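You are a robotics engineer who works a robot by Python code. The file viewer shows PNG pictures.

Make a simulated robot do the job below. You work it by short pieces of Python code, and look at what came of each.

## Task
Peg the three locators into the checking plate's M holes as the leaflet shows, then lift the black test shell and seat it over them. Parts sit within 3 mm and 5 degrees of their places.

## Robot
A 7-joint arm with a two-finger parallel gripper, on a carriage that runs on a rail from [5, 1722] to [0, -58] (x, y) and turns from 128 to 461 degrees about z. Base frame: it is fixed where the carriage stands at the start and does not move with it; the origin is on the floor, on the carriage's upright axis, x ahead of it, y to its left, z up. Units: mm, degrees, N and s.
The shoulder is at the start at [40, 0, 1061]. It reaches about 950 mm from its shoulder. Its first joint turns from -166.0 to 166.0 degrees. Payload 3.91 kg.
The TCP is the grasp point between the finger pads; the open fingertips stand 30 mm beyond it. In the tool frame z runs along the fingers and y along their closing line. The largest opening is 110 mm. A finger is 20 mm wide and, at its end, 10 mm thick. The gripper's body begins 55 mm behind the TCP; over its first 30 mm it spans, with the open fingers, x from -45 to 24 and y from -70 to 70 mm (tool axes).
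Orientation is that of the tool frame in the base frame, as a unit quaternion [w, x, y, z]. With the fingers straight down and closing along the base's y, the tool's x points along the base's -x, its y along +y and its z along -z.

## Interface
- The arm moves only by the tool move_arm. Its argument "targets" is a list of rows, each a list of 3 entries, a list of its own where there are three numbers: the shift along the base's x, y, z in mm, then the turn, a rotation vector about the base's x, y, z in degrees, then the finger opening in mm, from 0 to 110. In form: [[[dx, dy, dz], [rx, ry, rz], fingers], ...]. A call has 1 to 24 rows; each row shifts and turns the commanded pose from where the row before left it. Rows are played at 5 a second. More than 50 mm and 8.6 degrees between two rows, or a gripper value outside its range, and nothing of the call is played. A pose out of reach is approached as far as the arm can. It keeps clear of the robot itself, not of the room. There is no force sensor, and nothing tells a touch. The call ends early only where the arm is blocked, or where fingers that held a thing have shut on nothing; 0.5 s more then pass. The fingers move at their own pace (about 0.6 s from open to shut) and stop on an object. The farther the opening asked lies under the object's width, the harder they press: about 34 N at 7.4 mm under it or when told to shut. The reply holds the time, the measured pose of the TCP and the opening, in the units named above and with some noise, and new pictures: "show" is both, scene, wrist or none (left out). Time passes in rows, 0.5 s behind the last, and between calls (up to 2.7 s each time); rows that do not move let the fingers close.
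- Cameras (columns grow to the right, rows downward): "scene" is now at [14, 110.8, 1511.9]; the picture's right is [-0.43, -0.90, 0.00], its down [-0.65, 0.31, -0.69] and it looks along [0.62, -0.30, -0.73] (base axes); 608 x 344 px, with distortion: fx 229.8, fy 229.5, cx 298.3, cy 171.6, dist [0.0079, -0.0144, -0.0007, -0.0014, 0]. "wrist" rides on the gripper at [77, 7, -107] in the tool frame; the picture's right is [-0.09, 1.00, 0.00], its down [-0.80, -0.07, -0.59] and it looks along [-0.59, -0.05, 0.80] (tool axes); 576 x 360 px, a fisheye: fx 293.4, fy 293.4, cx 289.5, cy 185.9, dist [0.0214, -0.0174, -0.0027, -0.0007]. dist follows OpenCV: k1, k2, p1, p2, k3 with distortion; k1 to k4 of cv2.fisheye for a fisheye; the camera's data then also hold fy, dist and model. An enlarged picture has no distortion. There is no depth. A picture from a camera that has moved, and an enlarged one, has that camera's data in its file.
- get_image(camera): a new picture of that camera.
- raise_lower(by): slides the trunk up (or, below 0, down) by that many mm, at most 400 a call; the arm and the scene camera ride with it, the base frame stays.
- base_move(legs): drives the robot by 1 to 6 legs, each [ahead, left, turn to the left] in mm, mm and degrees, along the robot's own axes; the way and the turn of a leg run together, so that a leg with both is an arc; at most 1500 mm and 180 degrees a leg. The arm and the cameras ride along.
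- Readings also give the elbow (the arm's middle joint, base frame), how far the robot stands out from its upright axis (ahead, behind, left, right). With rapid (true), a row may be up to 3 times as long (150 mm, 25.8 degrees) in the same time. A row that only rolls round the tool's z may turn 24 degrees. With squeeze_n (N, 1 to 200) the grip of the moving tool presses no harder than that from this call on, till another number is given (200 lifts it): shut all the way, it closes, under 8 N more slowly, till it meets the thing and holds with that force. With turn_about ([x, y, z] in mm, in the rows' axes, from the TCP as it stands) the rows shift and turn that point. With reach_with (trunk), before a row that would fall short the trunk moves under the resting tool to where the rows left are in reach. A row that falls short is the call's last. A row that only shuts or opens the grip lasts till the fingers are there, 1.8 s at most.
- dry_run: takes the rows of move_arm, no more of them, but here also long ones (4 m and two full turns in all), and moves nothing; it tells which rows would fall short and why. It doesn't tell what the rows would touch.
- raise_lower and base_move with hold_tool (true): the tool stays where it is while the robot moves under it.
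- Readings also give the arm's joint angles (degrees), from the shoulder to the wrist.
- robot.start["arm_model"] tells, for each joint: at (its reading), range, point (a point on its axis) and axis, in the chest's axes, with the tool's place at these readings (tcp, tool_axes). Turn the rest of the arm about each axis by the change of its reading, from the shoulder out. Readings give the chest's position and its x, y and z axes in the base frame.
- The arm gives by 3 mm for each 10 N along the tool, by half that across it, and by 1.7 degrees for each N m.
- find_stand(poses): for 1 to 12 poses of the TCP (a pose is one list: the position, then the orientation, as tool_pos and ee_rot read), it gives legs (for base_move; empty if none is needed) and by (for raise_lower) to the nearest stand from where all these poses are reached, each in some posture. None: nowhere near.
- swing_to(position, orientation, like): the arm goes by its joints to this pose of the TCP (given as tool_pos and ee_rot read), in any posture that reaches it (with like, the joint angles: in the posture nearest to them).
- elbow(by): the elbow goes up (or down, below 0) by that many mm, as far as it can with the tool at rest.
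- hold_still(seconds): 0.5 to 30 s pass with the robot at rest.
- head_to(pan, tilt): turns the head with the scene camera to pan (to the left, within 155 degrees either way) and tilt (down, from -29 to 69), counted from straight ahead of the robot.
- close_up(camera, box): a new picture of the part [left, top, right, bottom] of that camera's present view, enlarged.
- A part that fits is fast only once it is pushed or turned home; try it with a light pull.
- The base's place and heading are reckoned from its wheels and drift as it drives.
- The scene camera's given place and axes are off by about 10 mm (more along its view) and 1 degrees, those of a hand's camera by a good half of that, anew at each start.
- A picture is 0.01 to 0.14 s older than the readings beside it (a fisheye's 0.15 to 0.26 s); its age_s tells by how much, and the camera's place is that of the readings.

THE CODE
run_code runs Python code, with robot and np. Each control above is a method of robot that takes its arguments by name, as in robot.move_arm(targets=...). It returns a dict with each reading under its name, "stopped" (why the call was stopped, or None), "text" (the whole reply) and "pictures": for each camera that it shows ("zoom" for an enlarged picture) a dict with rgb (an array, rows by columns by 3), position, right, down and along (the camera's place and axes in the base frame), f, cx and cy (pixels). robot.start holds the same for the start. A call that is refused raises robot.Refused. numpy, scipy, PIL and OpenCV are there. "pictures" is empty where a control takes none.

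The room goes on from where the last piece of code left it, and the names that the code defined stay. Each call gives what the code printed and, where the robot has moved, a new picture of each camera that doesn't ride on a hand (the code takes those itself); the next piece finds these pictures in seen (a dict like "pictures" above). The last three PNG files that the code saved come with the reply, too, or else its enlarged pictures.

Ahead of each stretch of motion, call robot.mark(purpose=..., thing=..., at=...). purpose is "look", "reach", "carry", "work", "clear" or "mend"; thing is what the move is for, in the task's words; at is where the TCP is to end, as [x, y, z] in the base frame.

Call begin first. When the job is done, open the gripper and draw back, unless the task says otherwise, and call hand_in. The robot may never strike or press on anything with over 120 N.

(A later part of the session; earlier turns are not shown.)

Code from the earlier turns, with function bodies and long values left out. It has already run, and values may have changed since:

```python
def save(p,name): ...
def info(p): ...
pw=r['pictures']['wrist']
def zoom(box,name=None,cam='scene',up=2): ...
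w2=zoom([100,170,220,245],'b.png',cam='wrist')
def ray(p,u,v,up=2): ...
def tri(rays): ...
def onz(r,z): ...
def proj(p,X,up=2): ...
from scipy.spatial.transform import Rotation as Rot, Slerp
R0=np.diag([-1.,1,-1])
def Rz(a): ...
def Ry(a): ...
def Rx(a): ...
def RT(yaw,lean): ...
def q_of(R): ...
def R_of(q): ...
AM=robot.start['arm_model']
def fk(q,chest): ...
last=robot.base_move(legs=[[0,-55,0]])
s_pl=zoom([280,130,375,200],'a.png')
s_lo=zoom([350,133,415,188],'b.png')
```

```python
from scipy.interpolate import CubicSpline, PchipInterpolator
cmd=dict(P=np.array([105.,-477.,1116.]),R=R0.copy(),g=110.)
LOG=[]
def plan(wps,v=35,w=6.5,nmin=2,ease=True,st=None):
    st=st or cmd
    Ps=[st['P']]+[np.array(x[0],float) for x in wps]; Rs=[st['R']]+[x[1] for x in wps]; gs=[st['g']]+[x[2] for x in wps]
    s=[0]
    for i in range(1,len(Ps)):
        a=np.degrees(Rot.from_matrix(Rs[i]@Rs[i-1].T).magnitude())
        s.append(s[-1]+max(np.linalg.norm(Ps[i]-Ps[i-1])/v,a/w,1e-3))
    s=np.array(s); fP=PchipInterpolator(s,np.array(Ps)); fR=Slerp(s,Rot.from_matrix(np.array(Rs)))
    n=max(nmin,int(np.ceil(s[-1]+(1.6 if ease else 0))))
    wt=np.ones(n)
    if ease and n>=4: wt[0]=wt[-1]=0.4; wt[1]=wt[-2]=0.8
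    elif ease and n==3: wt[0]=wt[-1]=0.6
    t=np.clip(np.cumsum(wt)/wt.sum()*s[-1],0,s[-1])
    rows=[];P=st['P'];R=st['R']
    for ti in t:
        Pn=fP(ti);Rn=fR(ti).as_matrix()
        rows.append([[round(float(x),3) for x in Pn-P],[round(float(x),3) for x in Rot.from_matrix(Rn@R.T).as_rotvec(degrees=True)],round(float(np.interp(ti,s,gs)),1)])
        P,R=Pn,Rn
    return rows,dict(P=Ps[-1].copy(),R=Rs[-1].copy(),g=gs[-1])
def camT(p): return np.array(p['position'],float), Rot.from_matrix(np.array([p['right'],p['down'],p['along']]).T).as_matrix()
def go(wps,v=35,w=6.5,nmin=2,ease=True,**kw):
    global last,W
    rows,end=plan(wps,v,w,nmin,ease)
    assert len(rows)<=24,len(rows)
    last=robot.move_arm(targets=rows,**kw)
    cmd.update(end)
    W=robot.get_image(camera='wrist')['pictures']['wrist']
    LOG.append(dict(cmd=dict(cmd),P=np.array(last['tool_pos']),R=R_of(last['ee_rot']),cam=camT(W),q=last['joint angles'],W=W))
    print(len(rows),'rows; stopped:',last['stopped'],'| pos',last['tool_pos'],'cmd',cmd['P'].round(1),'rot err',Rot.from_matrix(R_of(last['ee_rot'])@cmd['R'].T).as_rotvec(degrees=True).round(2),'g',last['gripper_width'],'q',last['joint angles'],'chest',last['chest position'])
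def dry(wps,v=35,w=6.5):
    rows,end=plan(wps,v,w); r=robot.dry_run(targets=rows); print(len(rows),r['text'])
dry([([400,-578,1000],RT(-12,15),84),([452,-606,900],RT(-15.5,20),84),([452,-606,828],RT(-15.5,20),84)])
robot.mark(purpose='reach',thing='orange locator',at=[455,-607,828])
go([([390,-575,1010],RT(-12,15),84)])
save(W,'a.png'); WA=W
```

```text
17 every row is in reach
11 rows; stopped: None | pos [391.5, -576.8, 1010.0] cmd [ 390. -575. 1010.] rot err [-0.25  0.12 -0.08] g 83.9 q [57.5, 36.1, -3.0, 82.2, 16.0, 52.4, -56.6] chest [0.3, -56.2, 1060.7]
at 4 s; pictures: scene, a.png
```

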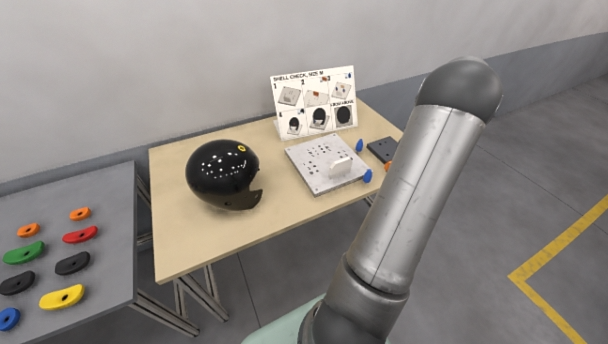

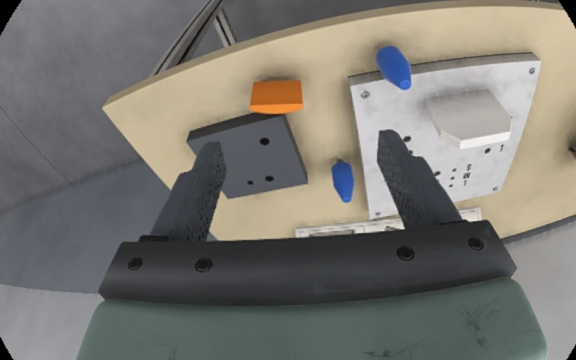

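```python
A_or=zoom([240,60,315,135],'a.png',cam='wrist')
A_pl=zoom([345,45,545,225],'b.png',cam='wrist')
A_ho=zoom([230,100,370,225],'c.png',cam='wrist')
A_b1=zoom([350,35,430,115],cam='wrist')
A_b2=zoom([310,145,380,215],cam='wrist')
A_hh=zoom([425,135,505,200],cam='wrist')
print(info(A_or))
```

```text
{'position': array([ 293.3, -548.1, 1093.7]), 'right': array([0.2894, 0.957 , 0.0173]), 'down': array([ 0.5936, -0.1937,  0.7811]), 'along': array([ 0.7509, -0.2158, -0.6241]), 'f': 2020.7, 'cx': 377.2, 'cy': 929.7, 'age_s': 0.234, 'rgb': (576, 576, 3)}
at 4 s; pictures: a.png, b.png, c.png
```

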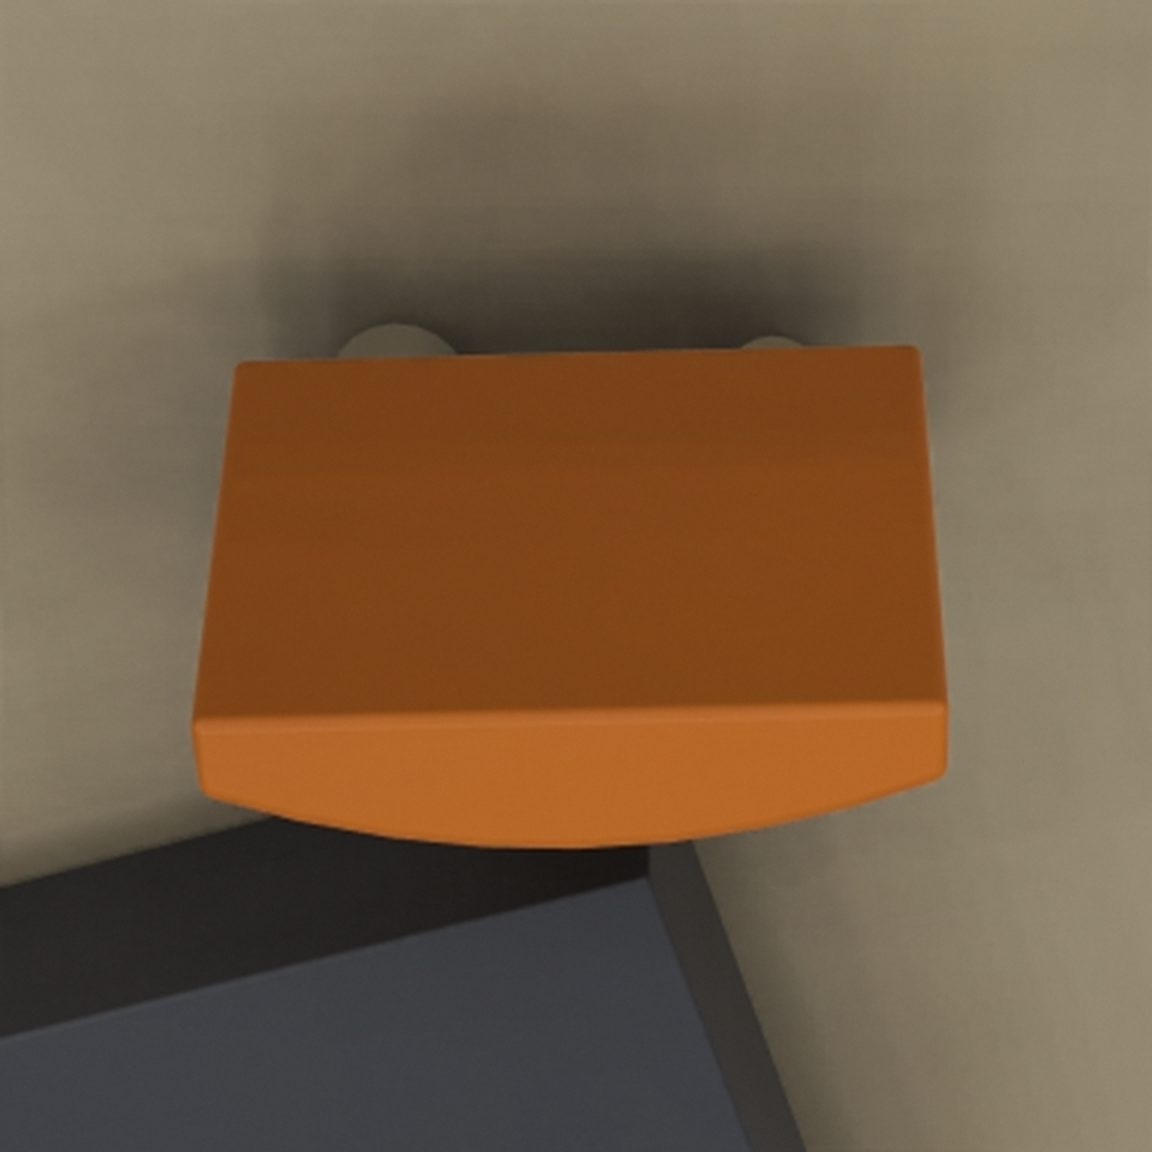

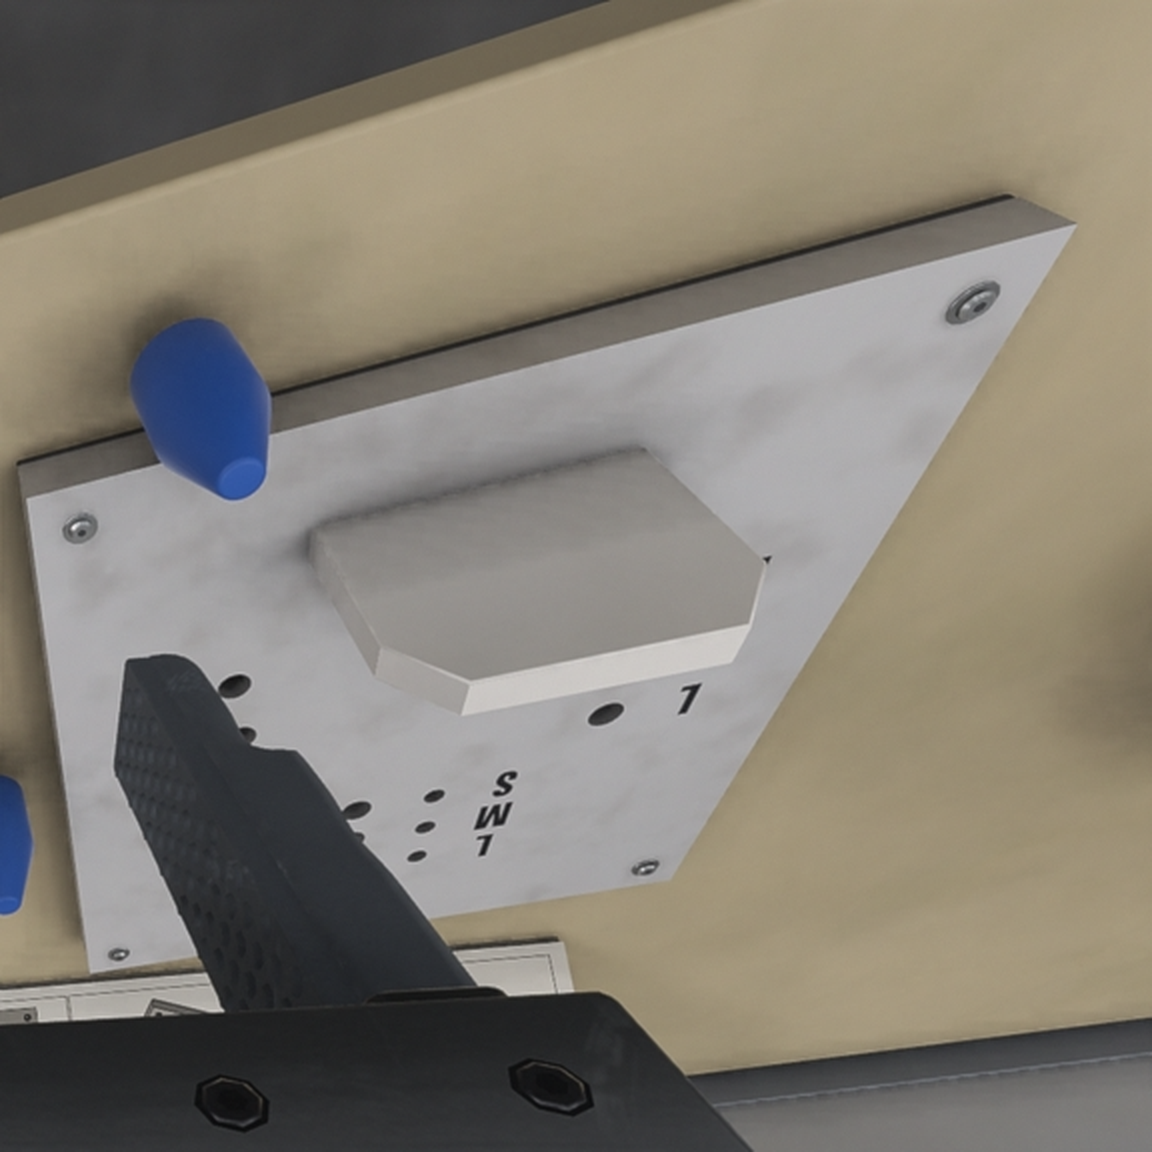

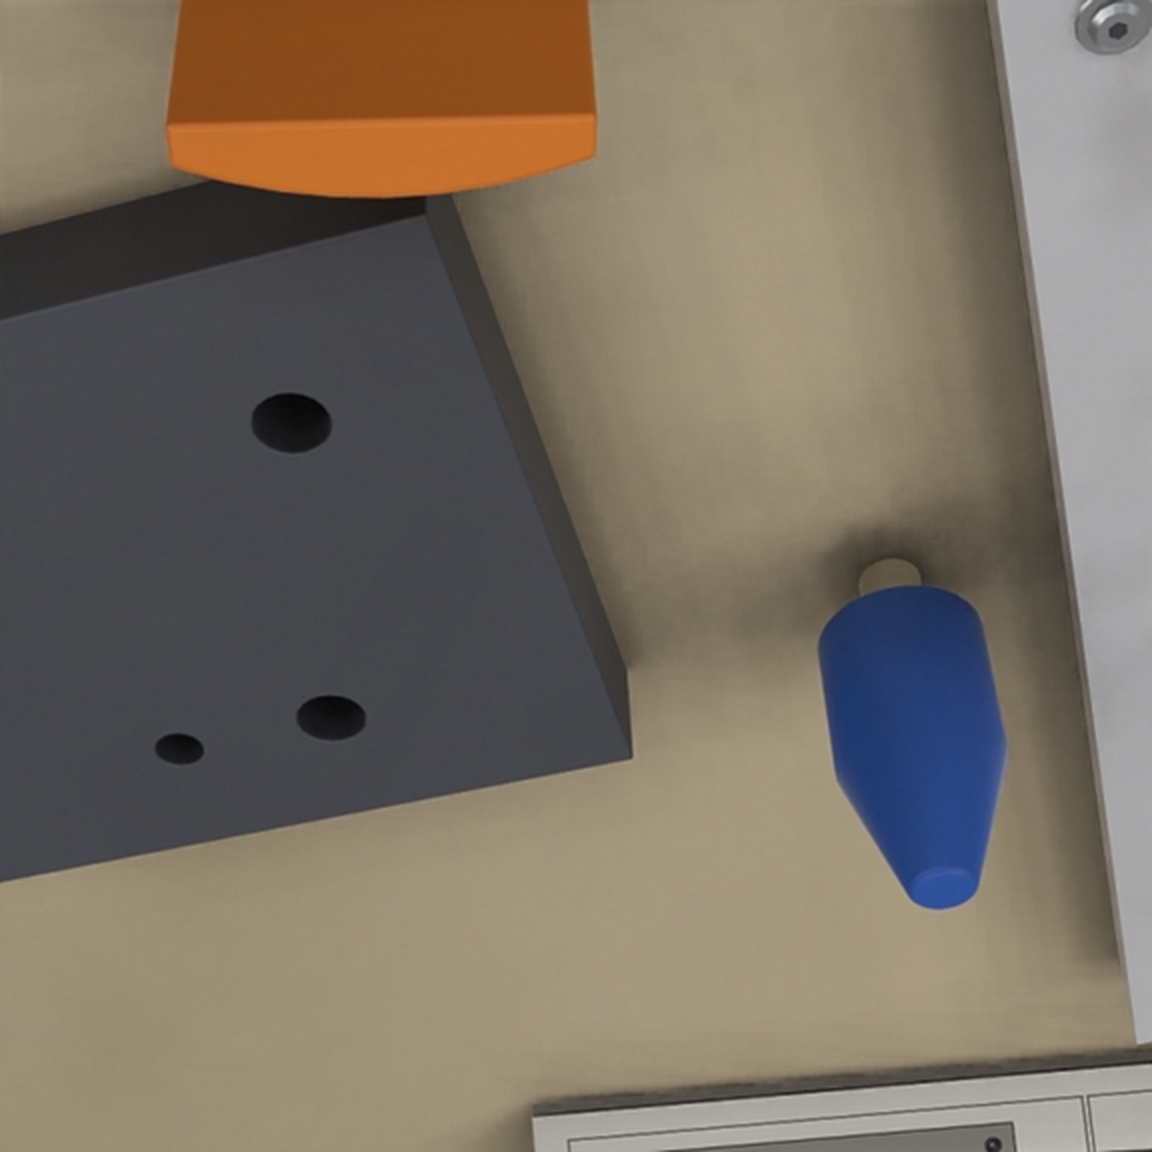

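```python
import cv2
from scipy.optimize import least_squares
from scipy.ndimage import map_coordinates, gaussian_filter
def hole(p,u,v,r,up=2,ret=False):
    # refine dark ellipse centre; u,v,r in up-scaled px
    g=gaussian_filter(p['rgb'].astype(float).mean(2),0.6)
    c=np.array([(u+.5)/up-.5,(v+.5)/up-.5]); r=r/up
    for it in range(2):
        pts=[]
        for a in np.linspace(0,2*np.pi,48,endpoint=False):
            d=np.array([np.cos(a),np.sin(a)]); t=np.linspace(0.25*r,1.5*r+1,80)
            val=map_coordinates(g,[c[1]+t*d[1],c[0]+t*d[0]],order=3,mode='nearest')
            gr=np.gradient(val); k=gr.argmax(); pts.append(c+t[k]*d)
        pts=np.array(pts,np.float32); e=cv2.fitEllipse(pts); c=np.array(e[0])
    if ret: return (pts+.5)*up-.5
    return tuple((c+.5)*up-.5)
OBS=[]  # (name, pic, cam, u, v, sigma px(up2))
def add(p,cam,d,s=1.5):
    for k,v in d.items():
        if len(v)==3:
            c=hole(p,*v)
            if np.hypot(c[0]-v[0],c[1]-v[1])>max(4,v[2]*0.3): print('hole moved',k,v,c)
            OBS.append((k,p,cam,c[0],c[1],0.6))
        else: OBS.append((k,p,cam,v[0],v[1],s))
add(s_pl,'s',dict(c_nl=(485,633),c_fl=(183,185),c_fr=(686,28),c_nr=(1058,407),c_nlb=(483,667),hL1=(470,180,9),hM1=(492,207,9),hS1=(515,236,9),hL2=(528,161,12),hM2=(551,188,12),hS2=(575,215,12),lL=(437,318,13),lS=(481,357,13),lM=(508,404,13),rL=(718,222,13),rS=(743,265,13),wt_l=(688,337),wt_r=(829,282),wtb_l=(673,315),wtb_r=(815,263)))
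add(s_lo,'s',dict(k1=(577,140,17),k2=(643,116,12),k3=(671,274,18),k4=(820,218,18),k_fl=(413,137),k_fr=(699,37),k_nr=(960,249),o_bl=(650,482),o_br=(802,460),o_tl=(692,378),o_tr=(846,357),b1=(448,465),b2=(337,81),c_nr=(490,482)))
add(A_or,'w',dict(o_br=(236,362),o_bl=(920,345),o_tr=(193,722),o_tl=(948,704),k_nl=(648,877)),s=2.5)
add(A_pl,'w',dict(c_nl=(1077,224),c_nlb=(1008,194),c_nr=(26,498),c_fr=(90,973),c_fl=(671,879),lL=(606,714,17),hS1=(434,796,10),hM1=(425,827,10),hL1=(417,856,9),b1=(241,478),wt_r=(470,681),wtb_r=(462,715),wt_l=(750,624),wtb_l=(732,661)))
add(A_ho,'w',dict(k3=(291,423,38),k1=(331,717,33),k2=(179,749,23),k_fl=(632,757),k_nl=(426,213),b2=(943,888)))
CAL=dict(s=np.zeros(6),w=np.zeros(6))
def cor(p,cam,cal=None):
    c=(cal or CAL)[cam]; o,R=camT(p)
    o=o+R@c[:3]; R=R@Rot.from_rotvec(np.radians(c[3:])).as_matrix()
    q=dict(p); q.update(position=o,right=R[:,0],down=R[:,1],along=R[:,2]); return q
PLATE=['c_nl','c_fl','c_fr','c_nr','hL1','hM1','hS1','hL2','hM2','hS2','lL','lS','lM','rL','rS','rM']
HOLD=['k1','k2','k3','k4','k_fl','k_fr','k_nr','k_nl']
GROUPS=[PLATE,HOLD,['o_bl','o_br'],['o_tl','o_tr'],['b1','b2'],['wt_l','wt_r','wtb_l','wtb_r']]
PT={}
WPRI=[np.zeros(6),np.array([4,4,5,.5,.5,.5])]
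def ba(verbose=True):
    from collections import Counter
    key=lambda o:(o[2],tuple(np.round(o[1]['position'],0)))
    names=sorted(n for n in set(o[0] for o in OBS) if len(set(key(o) for o in OBS if o[0]==n))>=2 or n in PLATE+HOLD)
    ob=[o for o in OBS if o[0] in names]
    views=sorted(set(key(o) for o in ob))
    X0=[]
    for n in names:
        rs=[ray(cor(o[1],o[2]),o[3],o[4]) for o in ob if o[0]==n]
        X0.append(PT[n] if n in PT else (tri(rs)[0] if len(set(key(o) for o in ob if o[0]==n))>1 else onz(rs[0],800)))
    O=np.array([camT(o[1])[0] for o in ob]);RR=np.array([camT(o[1])[1] for o in ob])
    ci=np.array([0 if o[2]=='s' else 1 for o in ob]);ni=np.array([names.index(o[0]) for o in ob]);vi=np.array([views.index(key(o)) for o in ob])
    F=np.array([o[1]['f'] for o in ob]);C=np.array([[o[1]['cx'],o[1]['cy']] for o in ob]);UV=(np.array([[o[3],o[4]] for o in ob])+.5)/2-.5;S=np.array([o[5] for o in ob])/2
    nv=len(views)
    def res(x):
        cal=x[:12].reshape(2,6); vv=x[12:12+6*nv].reshape(nv,6); X=x[12+6*nv:].reshape(-1,3)
        c=cal[ci]+vv[vi]
        d=np.einsum('nij,ni->nj',RR,X[ni]-O)-c[:,:3]
        d=Rot.from_rotvec(np.radians(c[:,3:])).inv().apply(d)
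        r=((C+F[:,None]*d[:,:2]/d[:,2:])-UV)/S[:,None]
        ex=[cal[0]/[8,8,12,1,1,1],(cal[1]-WPRI[0])/WPRI[1],(vv/[.2,.2,.2,.03,.03,.03]).ravel()]
        for G in GROUPS:
            z=np.array([X[names.index(n),2] for n in G if n in names])
            if len(z): ex.append((z-z.mean())/0.05)
        return np.concatenate([r.ravel()]+ex)
    sol=least_squares(res,np.r_[CAL['s'],CAL['w'],np.zeros(6*nv),np.ravel(X0)],loss='soft_l1',f_scale=2)
    x=sol.x; CAL['s']=x[:6].copy();CAL['w']=x[6:12].copy()
    sd=np.sqrt(np.diag(np.linalg.pinv(sol.jac.T@sol.jac)))
    for i,n in enumerate(names): PT[n]=x[12+6*nv+3*i:12+6*nv+3*i+3].copy()
    r=res(x)[:2*len(ob)].reshape(-1,2)
    print('rms',np.sqrt((r**2).mean()).round(2),'s',CAL['s'].round(2),'w',CAL['w'].round(2),'sd',sd[6:12].round(2))
    print('outl',[(o[0],key(o),rr.round(1)) for o,rr in zip(ob,r) if np.abs(rr).max()>3])
    if verbose:
        for v,vv in zip(views,x[12:12+6*nv].reshape(nv,6)): print(v[0],np.array(v[1]),vv.round(2))
        for i,n in enumerate(names): print(n,PT[n].round(1),sd[12+6*nv+3*i:12+6*nv+3*i+3].round(1))
np.set_printoptions(suppress=True,linewidth=160)
ba()
A_f1=zoom([175,125,245,195],'a.png',cam='wrist')
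A_f2=zoom([360,115,430,185],'b.png',cam='wrist')
```

```text
rms 0.41 s [-3.63  3.57  6.55  0.27  0.16  0.27] w [-0.88  0.89 -1.09  0.51  0.02 -0.26] sd [3.91 3.69 4.87 0.17 0.34 0.29]
outl []
s [  14.   54. 1512.] [-0.  0.  0.  0.  0.  0.]
w [ 293. -548. 1094.] [-0.  0. -0.  0.  0. -0.]
b1 [ 464.  -476.   850.5] [5.4 4.1 6.1]
b2 [ 637.9 -562.7  850.5] [7.5 5.  6.1]
c_fl [ 791.4 -247.   796.6] [9.6 6.5 6.7]
c_fr [ 790.7 -529.8  796.6] [9.7 5.6 6.7]
c_nl [ 489.8 -245.3  796.6] [5.8 5.4 6.7]
c_nlb [ 489.9 -245.9  773.5] [5.8 5.4 7. ]
c_nr [ 488.3 -527.8  796.6] [5.7 4.4 6.7]
hL1 [ 733.8 -371.8  796.6] [8.7 5.4 6.7]
hL2 [ 733.7 -404.1  796.6] [8.7 5.3 6.7]
hM1 [ 711.5 -371.7  796.6] [8.4 5.3 6.7]
hM2 [ 711.4 -404.1  796.6] [8.4 5.2 6.7]
hS1 [ 689.2 -371.5  796.6] [8.1 5.2 6.7]
hS2 [ 689.2 -403.9  796.6] [8.1 5.1 6.7]
k1 [ 619.4 -674.6  796.4] [7.7 5.8 6.8]
k2 [ 619.2 -707.1  796.4] [7.7 6.1 6.8]
k3 [ 543.4 -654.8  796.4] [6.6 5.3 6.8]
k4 [ 543.3 -725.8  796.4] [6.8 6.1 6.8]
k_fl [ 649.3 -620.1  796.4] [8.  5.4 6.8]
k_fr [ 648.6 -760.7  796.4] [8.3 6.7 6.8]
k_nl [ 508.3 -619.   796.4] [6.2 4.9 6.8]
k_nr [ 507.4 -759.7  796.4] [6.6 6.4 6.8]
lL [ 656.1 -312.7  796.6] [7.6 5.4 6.7]
lM [ 595.4 -314.9  796.6] [6.8 5.1 6.7]
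lS [ 625.8 -318.6  796.6] [7.2 5.2 6.7]
o_bl [ 469.1 -583.   789.5] [5.7 4.6 6.8]
o_br [ 454.1 -637.2  789.5] [5.6 5.  6.8]
o_tl [ 469.1 -583.   839. ] [5.6 4.6 6.3]
o_tr [ 454.1 -637.   839. ] [5.6 5.  6.3]
rL [ 655.6 -462.4  796.6] [7.7 4.9 6.7]
rS [ 625.3 -456.1  796.6] [7.3 4.8 6.7]
wt_l [ 527.2 -352.5  881.6] [6.  4.6 5.7]
wt_r [ 527.8 -420.4  881.6] [6.  4.4 5.7]
wtb_l [ 540.  -352.6  881.6] [6.1 4.7 5.7]
wtb_r [ 540.2 -420.7  881.6] [6.1 4.4 5.7]
at 4 s; pictures: a.png, b.png
```

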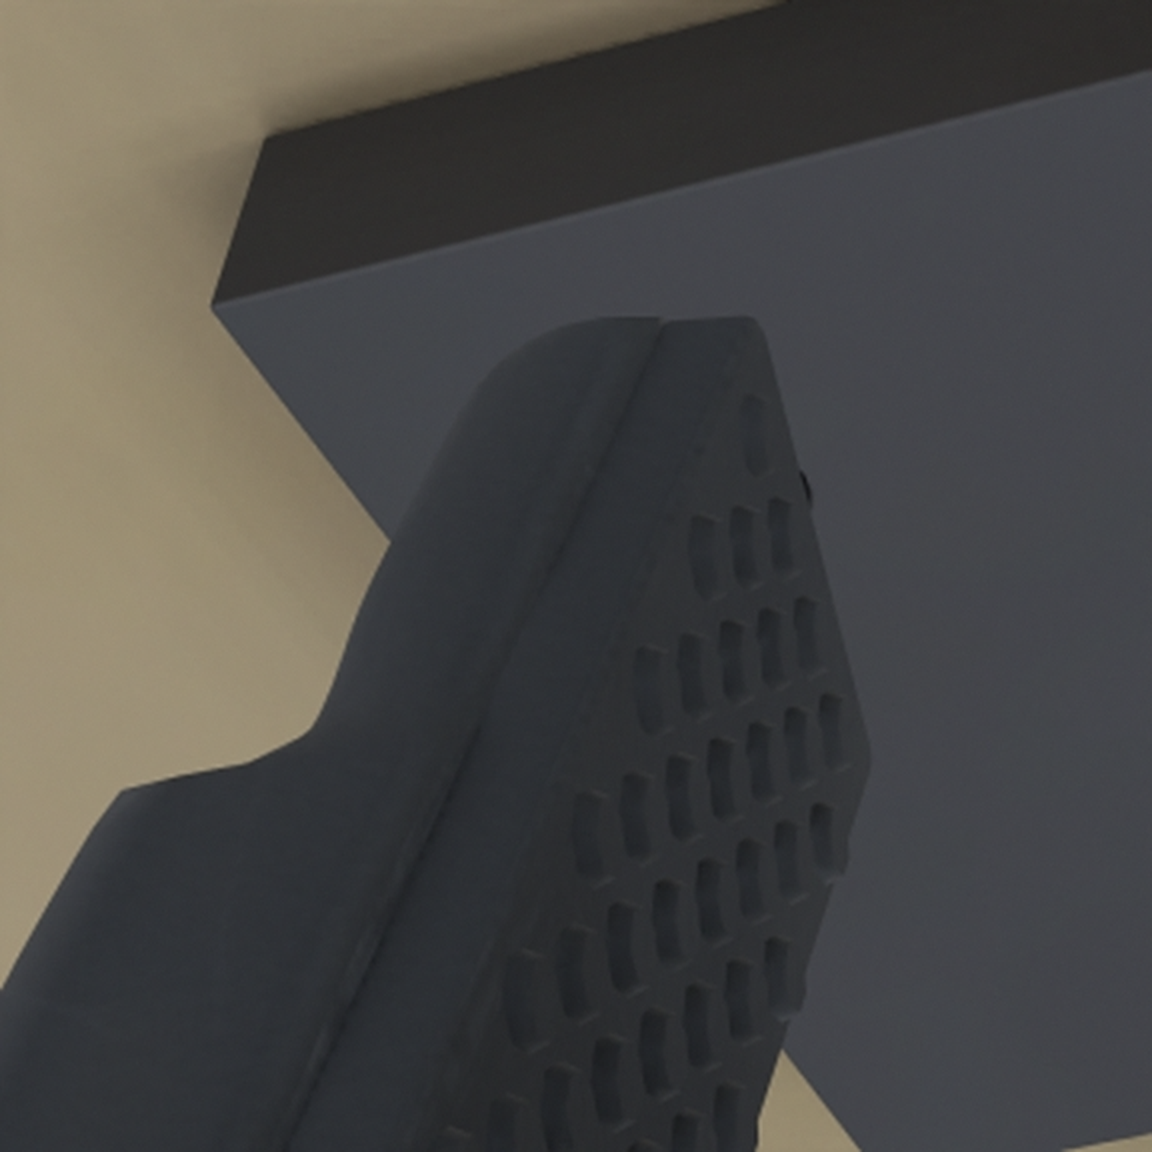

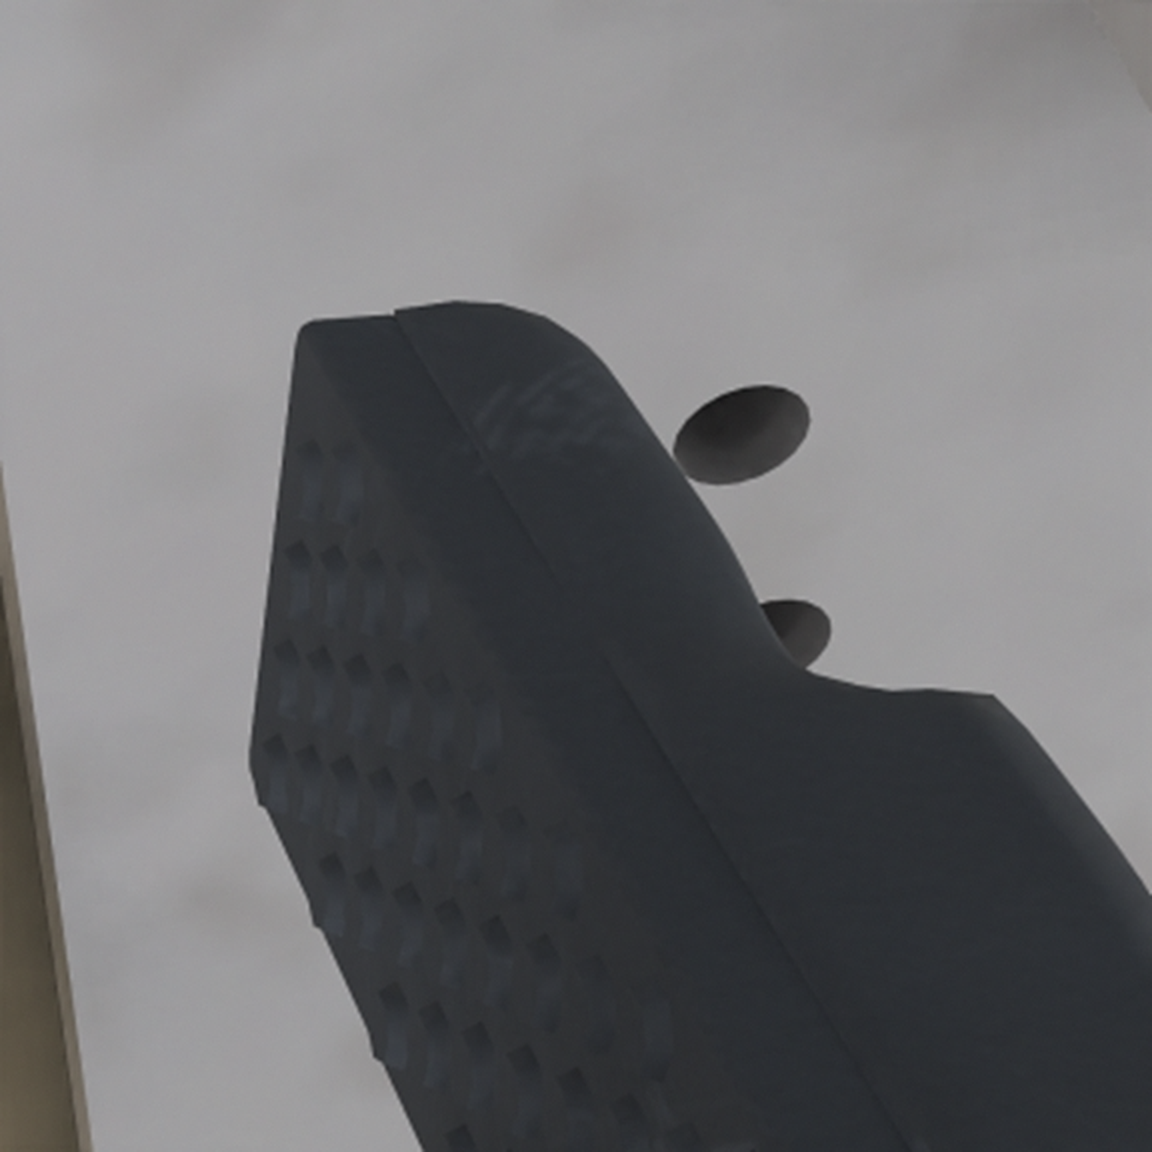

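```python
add(A_f1,'w',dict(k_nr=(211,304)),s=2.5); add(A_f2,'w',dict(rM=(742,435)),s=1.5)
# nominal hand-eye
o0,Rc0=camT(pw)
print(R0.T@(o0-np.array([104.9,-420.5,1116.0])), R0.T@Rc0)
L=LOG[-1]; print(L['R'].T@(L['cam'][0]-L['P']), L['R'].T@L['cam'][1]); print(L['cmd']['R'].T@(L['cam'][0]-L['cmd']['P']),L['cmd']['R'].T@L['cam'][1])
HE_R=R0.T@Rc0; HE_t=np.array([77.,7,-107])
def tool_of(p):
    o,R=camT(p); Rt=R@HE_R.T; return o-Rt@HE_t,Rt
def ray_tool(p,u,v):
    P,Rt=tool_of(p); o,d=ray(cor(p,'w'),u,v); return Rt.T@(o-P),Rt.T@d
def on_ax(r,ax,val):
    o,d=r; return (o+d*(val-o[ax])/d[ax]).round(1)
for p,uv,g in [(A_f1,(762,317),-42),(A_f1,(873,760),-42),(A_f2,(299,322),42),(A_f2,(248,765),42),(w2,(970,54),-55),(w2,(1039,283),-55)]:
    r=ray_tool(p,*uv); print(on_ax(r,2,30),on_ax(r,1,g))
print(tool_of(W))
```

```text
[  76.5    5.6 -107.4] [[-0.08811817 -0.8014788  -0.59149549]
 [ 0.99610955 -0.07148513 -0.051533  ]
 [-0.00098053 -0.5937353   0.80465983]]
[  77.002239      7.12242844 -107.2032938 ] [[-0.08566352 -0.80123886 -0.59218076]
 [ 0.99632412 -0.06885943 -0.05095703]
 [ 0.00005153 -0.59436913  0.80419235]]
[  75.10300298    6.20710996 -106.7764053 ] [[-0.08575064 -0.8018968  -0.59127688]
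 [ 0.99630388 -0.06601462 -0.05496035]
 [ 0.00503961 -0.59380433  0.8045937 ]]
[  9.5 -37.   30. ] [  1.6 -42.   46. ]
[ -9.5 -37.   30. ] [-19.5 -42.   46. ]
[ 9.4 47.9 30. ] [19.  42.  10.4]
[-9.5 47.8 30. ] [ 2.6 42.  10.6]
[  9.4 -49.9  30. ] [  3.3 -55.   42.6]
[ -9.7 -50.   30. ] [-17.4 -55.   42.4]
(array([ 391.55873568, -576.61187155, 1010.27761665]), array([[-0.94541932,  0.20718184,  0.25151141],
       [ 0.19852767,  0.97828141, -0.05960066],
       [-0.25839711, -0.00641564, -0.96601748]]))
at 4 s; pictures: none, as the robot has not moved
```

```python
FING=[(A_f1,(762,317),[9.5,-42.2,30]),(A_f1,(873,760),[-9.5,-42.2,30]),(A_f2,(299,322),[9.5,42.2,30]),(A_f2,(248,765),[-9.5,42.2,30]),(w2,(970,54),[9.5,-55.2,30]),(w2,(1039,283),[-9.5,-55.2,30])]
def fing_res(c):
    out=[]
    Rc=Rot.from_rotvec(np.radians(c[3:])).as_matrix()
    for p,uv,X in FING:
        d=Rc.T@(HE_R.T@(np.array(X)-HE_t)-c[:3])
        n=((np.array(uv)+.5)/2-.5-[p['cx'],p['cy']])/p['f']
        out+=list((d[:2]-n*d[2])/0.6)
    return np.array(out)
import inspect
def ba(verbose=True,show=None):
    key=lambda o:(o[2],tuple(np.round(o[1]['position'],0)))
    names=sorted(n for n in set(o[0] for o in OBS) if len(set(key(o) for o in OBS if o[0]==n))>=2 or n in PLATE+HOLD)
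    ob=[o for o in OBS if o[0] in names]
    views=sorted(set(key(o) for o in ob))
    X0=[]
    for n in names:
        rs=[ray(cor(o[1],o[2]),o[3],o[4]) for o in ob if o[0]==n]
        X0.append(PT[n] if n in PT else (tri(rs)[0] if len(set(key(o) for o in ob if o[0]==n))>1 else onz(rs[0],800)))
    O=np.array([camT(o[1])[0] for o in ob]);RR=np.array([camT(o[1])[1] for o in ob])
    ci=np.array([0 if o[2]=='s' else 1 for o in ob]);ni=np.array([names.index(o[0]) for o in ob]);vi=np.array([views.index(key(o)) for o in ob])
    F=np.array([o[1]['f'] for o in ob]);C=np.array([[o[1]['cx'],o[1]['cy']] for o in ob]);UV=(np.array([[o[3],o[4]] for o in ob])+.5)/2-.5;S=np.array([o[5] for o in ob])/2
    nv=len(views)
    def res(x):
        cal=x[:12].reshape(2,6); vv=x[12:12+6*nv].reshape(nv,6); X=x[12+6*nv:].reshape(-1,3)
        c=cal[ci]+vv[vi]
        d=np.einsum('nij,ni->nj',RR,X[ni]-O)-c[:,:3]
        d=Rot.from_rotvec(np.radians(c[:,3:])).inv().apply(d)
        r=((C+F[:,None]*d[:,:2]/d[:,2:])-UV)/S[:,None]
        ex=[cal[0]/[8,8,12,1,1,1],cal[1]/[5,5,6,.6,.6,.6],(vv/[.15,.15,.15,.03,.03,.03]).ravel(),fing_res(cal[1])]
        for G in GROUPS:
            z=np.array([X[names.index(n),2] for n in G if n in names])
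            if len(z): ex.append((z-z.mean())/0.05)
        return np.concatenate([r.ravel()]+ex)
    sol=least_squares(res,np.r_[CAL['s'],CAL['w'],np.zeros(6*nv),np.ravel(X0)],loss='soft_l1',f_scale=2,x_scale='jac')
    x=sol.x; CAL['s']=x[:6].copy();CAL['w']=x[6:12].copy()
    sd=np.sqrt(np.diag(np.linalg.pinv(sol.jac.T@sol.jac)))
    for i,n in enumerate(names): PT[n]=x[12+6*nv+3*i:12+6*nv+3*i+3].copy()
    r=res(x)[:2*len(ob)].reshape(-1,2)
    print('rms',np.sqrt((r**2).mean()).round(2),'s',CAL['s'].round(2),'w',CAL['w'].round(2),'sd',sd[6:12].round(2),'fing',np.abs(fing_res(CAL['w'])).max().round(2))
    print('outl',[(o[0],np.array(key(o)[1]),rr.round(1)) for o,rr in zip(ob,r) if np.abs(rr).max()>3])
    if verbose:
        for v,vv in zip(views,x[12:12+6*nv].reshape(nv,6)): print(v[0],np.array(v[1]),vv.round(2))
    for i,n in enumerate(names):
        if (show is None and verbose) or (show and n in show): print(n,PT[n].round(1),sd[12+6*nv+3*i:12+6*nv+3*i+3].round(1))
ba(show=['o_bl','o_br','o_tl','o_tr','hM1','hM2','lM','rM','c_nlb'])
e=PT['o_tl']-PT['o_tr']; yaw=-np.degrees(np.arctan2(e[0],e[1])); print(yaw,np.linalg.norm(e))
fc=(PT['o_bl']+PT['o_br'])/2
G=fc+Rz(yaw)@np.array([2,0,38]); print(G)
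robot.mark(purpose='reach',thing='orange locator',at=G.round(0).tolist())
go([(G+Rz(yaw)@np.array([-14,0,62])-[1.5,-1.5,0],RT(yaw,20),80)])
save(W,'a.png')
```

```text
rms 0.41 s [-2.8   2.45  4.95  0.23  0.28  0.28] w [-6.21  1.27 -0.11  0.55 -0.01 -0.25] sd [0.83 0.51 0.86 0.16 0.28 0.21] fing 0.19
outl []
s [  14.   54. 1512.] [-0.  0.  0.  0.  0.  0.]
w [ 293. -548. 1094.] [-0.  0. -0.  0.  0. -0.]
c_nlb [ 490.4 -249.6  771.1] [3.3 4.3 4.6]
hM1 [ 713.1 -376.3  794.3] [6.  3.3 4.2]
hM2 [ 712.9 -408.9  794.3] [6.  2.9 4.2]
lM [ 596.5 -319.1  794.3] [4.4 3.6 4.2]
o_bl [ 469.2 -588.7  787.4] [2.7 0.9 4.4]
o_br [ 454.  -643.1  787.4] [2.5 1.5 4.4]
o_tl [ 469.3 -588.6  837.1] [2.6 0.8 3.8]
o_tr [ 454.1 -642.9  837.1] [2.5 1.4 3.8]
rM [ 596.  -464.1  794.3] [4.3 1.8 4.2]
-15.572942236149684 56.364051438892055
[ 463.50389253 -616.40152514  825.44602081]
6 rows; stopped: None | pos [448.5, -613.1, 886.9] cmd [ 448.5 -611.1  887.4] rot err [0.05 0.   0.06] g 80.8 q [57.6, 52.4, 0.1, 74.1, 20.7, 40.3, -56.3] chest [0.3, -56.2, 1060.7]
at 5 s; pictures: scene, a.png
```

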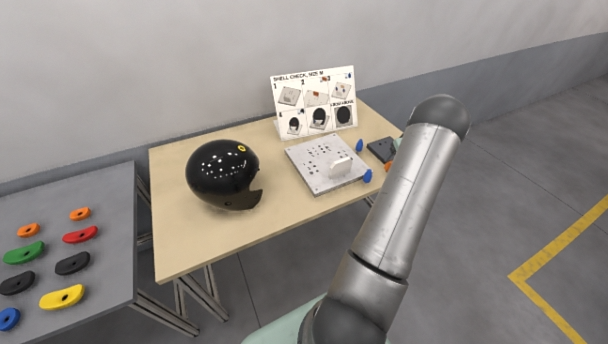

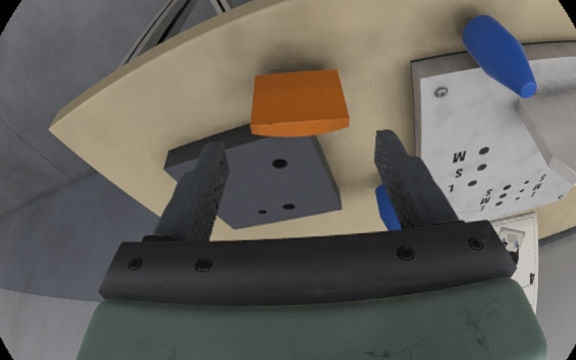

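```python
WB=W
B_or=zoom([240,45,360,165],'a.png',cam='wrist')
B_ho=zoom([220,130,350,240],'b.png',cam='wrist')
B_pl=zoom([400,45,560,225],'c.png',cam='wrist')
B_b1=zoom([450,5,550,105],cam='wrist')
print(tool_of(W)[0])
```

```text
[ 448.66660228 -613.5797266   886.44855291]
at 5 s; pictures: a.png, b.png, c.png
```

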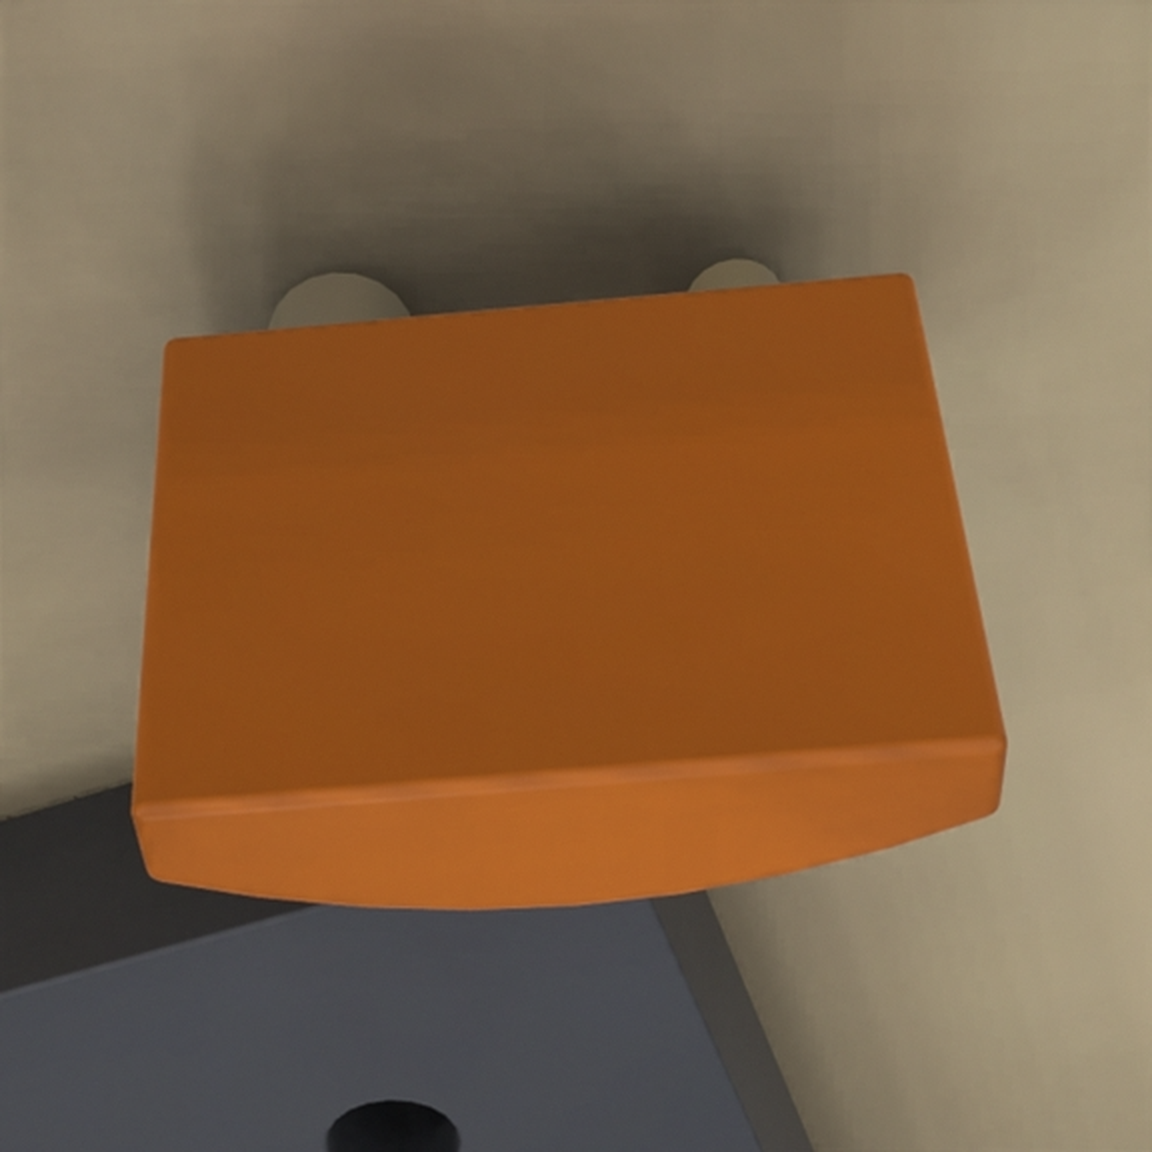

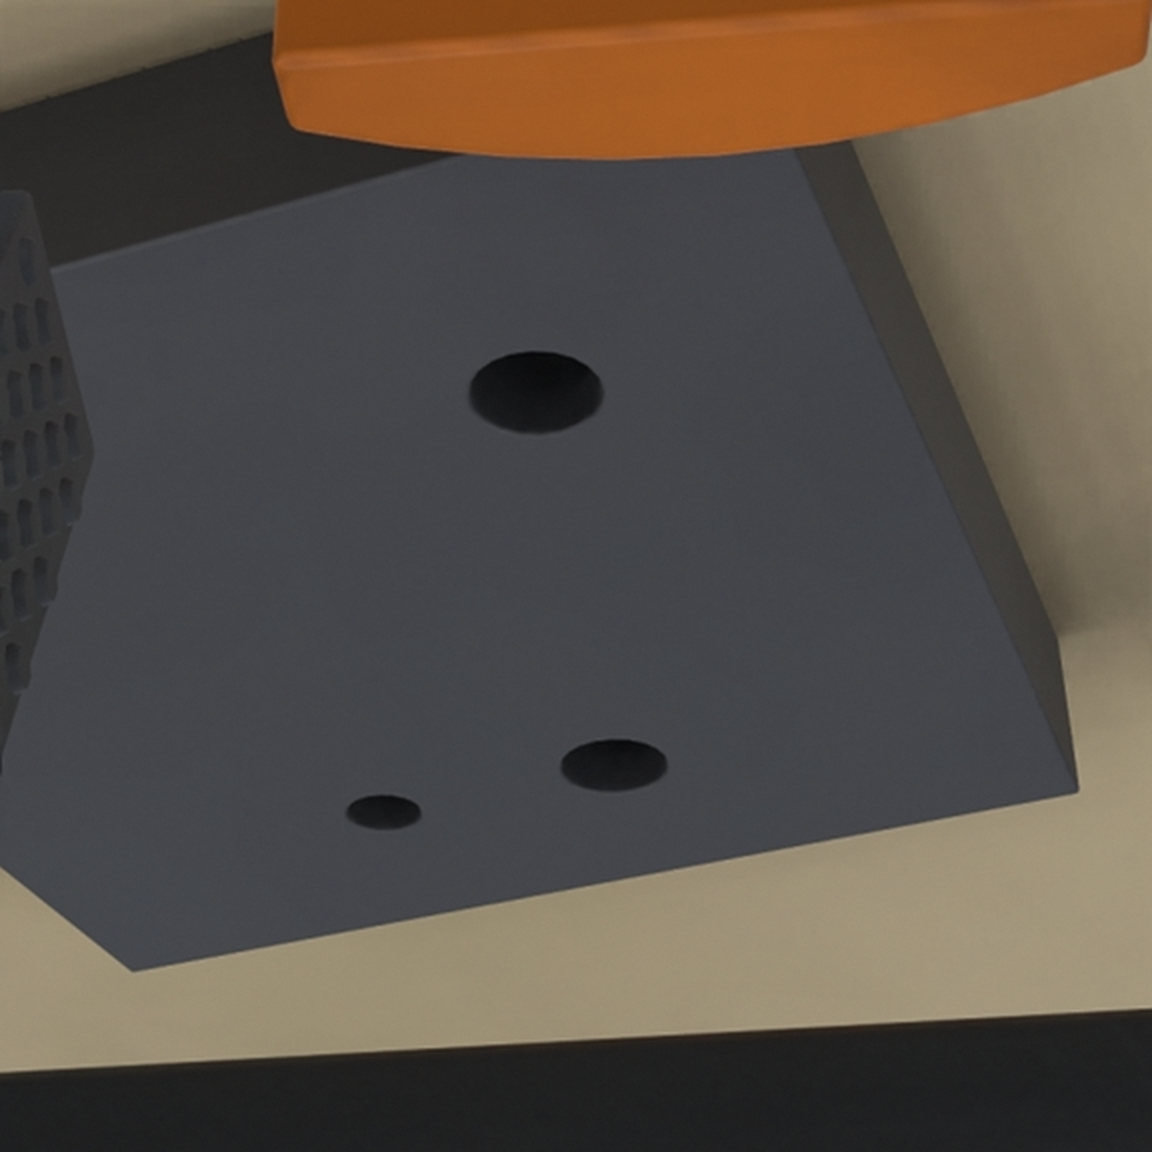

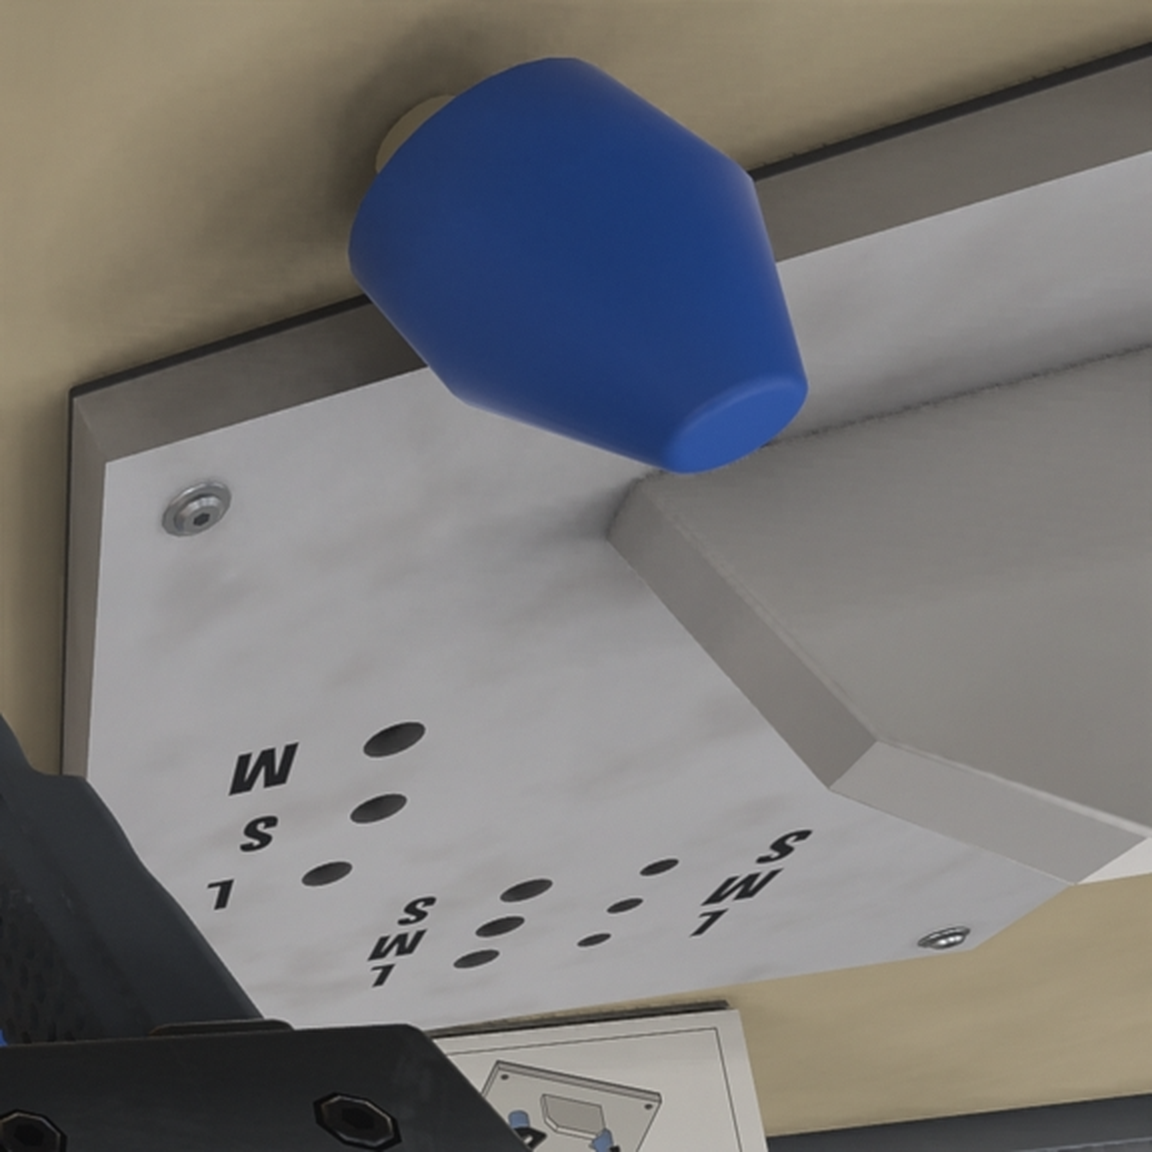

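```python
def circfit(P):
    A=np.c_[2*P,np.ones(len(P))]; s=np.linalg.lstsq(A,(P**2).sum(1),rcond=None)[0]; return s[:2],np.sqrt(s[2]+s[:2]@s[:2])
def hole3(p,cam,X,r0):
    q=cor(p,cam); g=gaussian_filter((p['rgb'].astype(float).mean(2)),0.6); c=np.array(X,float)
    for it in range(3):
        pts=[]
        for a in np.linspace(0,2*np.pi,60,endpoint=False):
            d=np.array([np.cos(a),np.sin(a),0]); t=np.linspace((0.3 if it==0 else 0.7)*r0,(1.6 if it==0 else 1.3)*r0,120)
            uv=proj(q,c+t[:,None]*d,up=1); val=map_coordinates(g,[uv[:,1],uv[:,0]],order=3,mode='nearest')
            pts.append(c+t[np.gradient(val).argmax()]*d)
        pts=np.array(pts)[:,:2]; cc,r=circfit(pts); e=np.abs(np.linalg.norm(pts-cc,axis=1)-r); k=e<max(2.5*np.median(e),0.05); cc,r=circfit(pts[k]); c[:2]=cc
    return c,r,np.median(e),proj(q,c)
RH=lambda n: 4.7 if n in('hL1','hM1','hS1','k2') else 6.7
def addh(p,cam,d,z=None,quiet=False):
    for k in d:
        X=onz(ray(cor(p,cam),*d[k]),PT[k][2]) if isinstance(d,dict) else PT[k]
        c,r,e,uv=hole3(p,cam,X,RH(k))
        if not quiet: print(k,c.round(2),'dia',round(2*r,2),'e',round(e,2))
        OBS[:]=[o for o in OBS if not(o[0]==k and o[1] is p)]
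        OBS.append((k,p,cam,uv[0],uv[1],0.6))
addh(B_pl,'w',dict(rM=(394,739),rS=(378,808),rL=(327,873),hS2=(526,890),hM2=(500,926),hL2=(476,959),hS1=(659,867),hM1=(625,905),hL1=(594,939)))
addh(B_ho,'w',dict(k3=(536,392),k1=(614,765),k2=(383,812)))
addh(A_f2,'w',dict(rM=(742,435)))
addh(A_ho,'w',['k1','k2','k3']); addh(A_hh,'w',['lL','hS1','hM1','hL1'])
add(B_pl,'w',dict(c_nr=(106,462),c_fl=(972,948),wtb_r=(1075,884),b1=(737,423)))
add(B_ho,'w',dict(k_fl=(1079,792),k_fr=(133,972)))
add(B_or,'w',dict(o_br=(165,339),o_bl=(911,272),o_tr=(131,812),o_tl=(1008,740)),s=3)
ba()
```

```text
rM [ 593.64 -458.91  794.3 ] dia 12.81 e 0.05
rS [ 624.72 -455.48  794.3 ] dia 12.8 e 0.06
rL [ 655.6  -461.94  794.3 ] dia 12.69 e 0.04
hS2 [ 690.21 -401.61  794.3 ] dia 12.69 e 0.08
hM2 [ 712.83 -401.78  794.3 ] dia 12.68 e 0.08
hL2 [ 735.5  -401.96  794.3 ] dia 12.6 e 0.09
hS1 [ 690.55 -368.1   794.3 ] dia 8.55 e 0.08
hM1 [ 713.25 -368.29  794.3 ] dia 8.6 e 0.09
hL1 [ 735.91 -368.5   794.3 ] dia 8.5 e 0.09
k3 [ 540.19 -660.22  794.4 ] dia 14.06 e 0.05
k1 [ 617.44 -679.95  794.4 ] dia 13.9 e 0.07
k2 [ 617.2  -713.05  794.4 ] dia 9.79 e 0.07
rM [ 595.98 -464.16  794.3 ] dia 12.61 e 0.04
k1 [ 619.94 -680.67  794.38] dia 13.79 e 0.03
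k2 [ 619.77 -713.31  794.38] dia 9.76 e 0.04
k3 [ 543.74 -660.77  794.38] dia 13.86 e 0.03
lL [ 657.76 -316.78  794.3 ] dia 12.62 e 0.02
hS1 [ 691.   -375.94  794.3 ] dia 8.51 e 0.02
hM1 [ 713.37 -376.09  794.3 ] dia 8.5 e 0.03
hL1 [ 735.76 -376.27  794.3 ] dia 8.54 e 0.03
rms 0.62 s [ 6.61 -3.38 52.23  0.02  1.27  0.55] w [-4.24  1.93  0.72  0.83 -0.7  -0.08] sd [0.52 0.51 0.88 0.16 0.17 0.16] fing 0.68
outl []
s [  14.   54. 1512.] [ 0. -0.  0.  0.  0.  0.]
w [ 293. -548. 1094.] [-0.05 -0.78 -0.22  0.43  0.07 -0.  ]
w [ 345. -577.  960.] [ 0.07  0.52  0.26 -0.14 -0.06  0.01]
b1 [ 454.3 -484.2  857.5] [1.  0.6 1. ]
b2 [ 617.4 -569.2  857.5] [1.2 0.9 1. ]
c_fl [ 763.9 -272.4  805.9] [2.3 1.5 1. ]
c_fr [ 760.2 -539.5  805.9] [1.8 1.4 1. ]
c_nl [ 480.5 -264.7  805.9] [1.7 1.2 1. ]
c_nlb [ 479.7 -266.3  785.5] [1.7 1.1 1.2]
c_nr [ 476.4 -534.5  805.9] [0.9 0.5 1. ]
hL1 [ 708.6 -389.3  805.9] [1.8 1.2 1. ]
hL2 [ 708.4 -419.9  805.9] [1.7 1.2 1. ]
hM1 [ 687.8 -388.8  805.9] [1.7 1.1 1. ]
hM2 [ 687.5 -419.4  805.9] [1.6 1.1 1. ]
hS1 [ 667.1 -388.3  805.9] [1.6 1.1 1. ]
hS2 [ 666.7 -419.   805.9] [1.6 1.  1. ]
k1 [ 598.2 -675.4  806.1] [1.2 0.9 1.1]
k2 [ 597.7 -706.2  806.1] [1.2 0.9 1.1]
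k3 [ 527.  -656.2  806.1] [1.  0.6 1.1]
k4 [ 526.1 -723.9  806.1] [1.1 0.8 1.1]
k_fl [ 627.  -623.9  806.1] [1.3 0.9 1.1]
k_fr [ 625.3 -757.9  806.1] [1.4 1.2 1.1]
k_nl [ 494.2 -621.8  806.1] [0.9 0.5 1.1]
k_nr [ 492.  -757.   806.1] [1.  0.8 1.1]
lL [ 636.7 -332.   805.9] [1.7 1.1 1. ]
lM [ 579.7 -333.5  805.9] [1.6 1.  1. ]
lS [ 608.2 -337.4  805.9] [1.7 1.  1. ]
o_bl [ 457.8 -587.4  798.8] [0.9 0.5 1.2]
o_br [ 442.9 -639.2  798.8] [0.9 0.6 1.2]
o_tl [ 458.8 -587.3  845.7] [0.9 0.5 1.1]
o_tr [ 444.  -639.4  845.7] [0.9 0.6 1.1]
rL [ 634.7 -474.   805.9] [1.4 0.9 1. ]
rM [ 577.9 -470.3  805.9] [1.2 0.7 1. ]
rS [ 606.3 -467.7  805.9] [1.3 0.8 1. ]
wt_l [ 515.9 -367.6  887. ] [1.4 0.9 0.9]
wt_r [ 515.7 -432.2  887. ] [1.3 0.8 0.9]
wtb_l [ 527.9 -367.9  887. ] [1.5 0.9 0.9]
wtb_r [ 527.7 -432.7  887. ] [1.3 0.8 0.9]
at 5 s; pictures: none, as the robot has not moved
```

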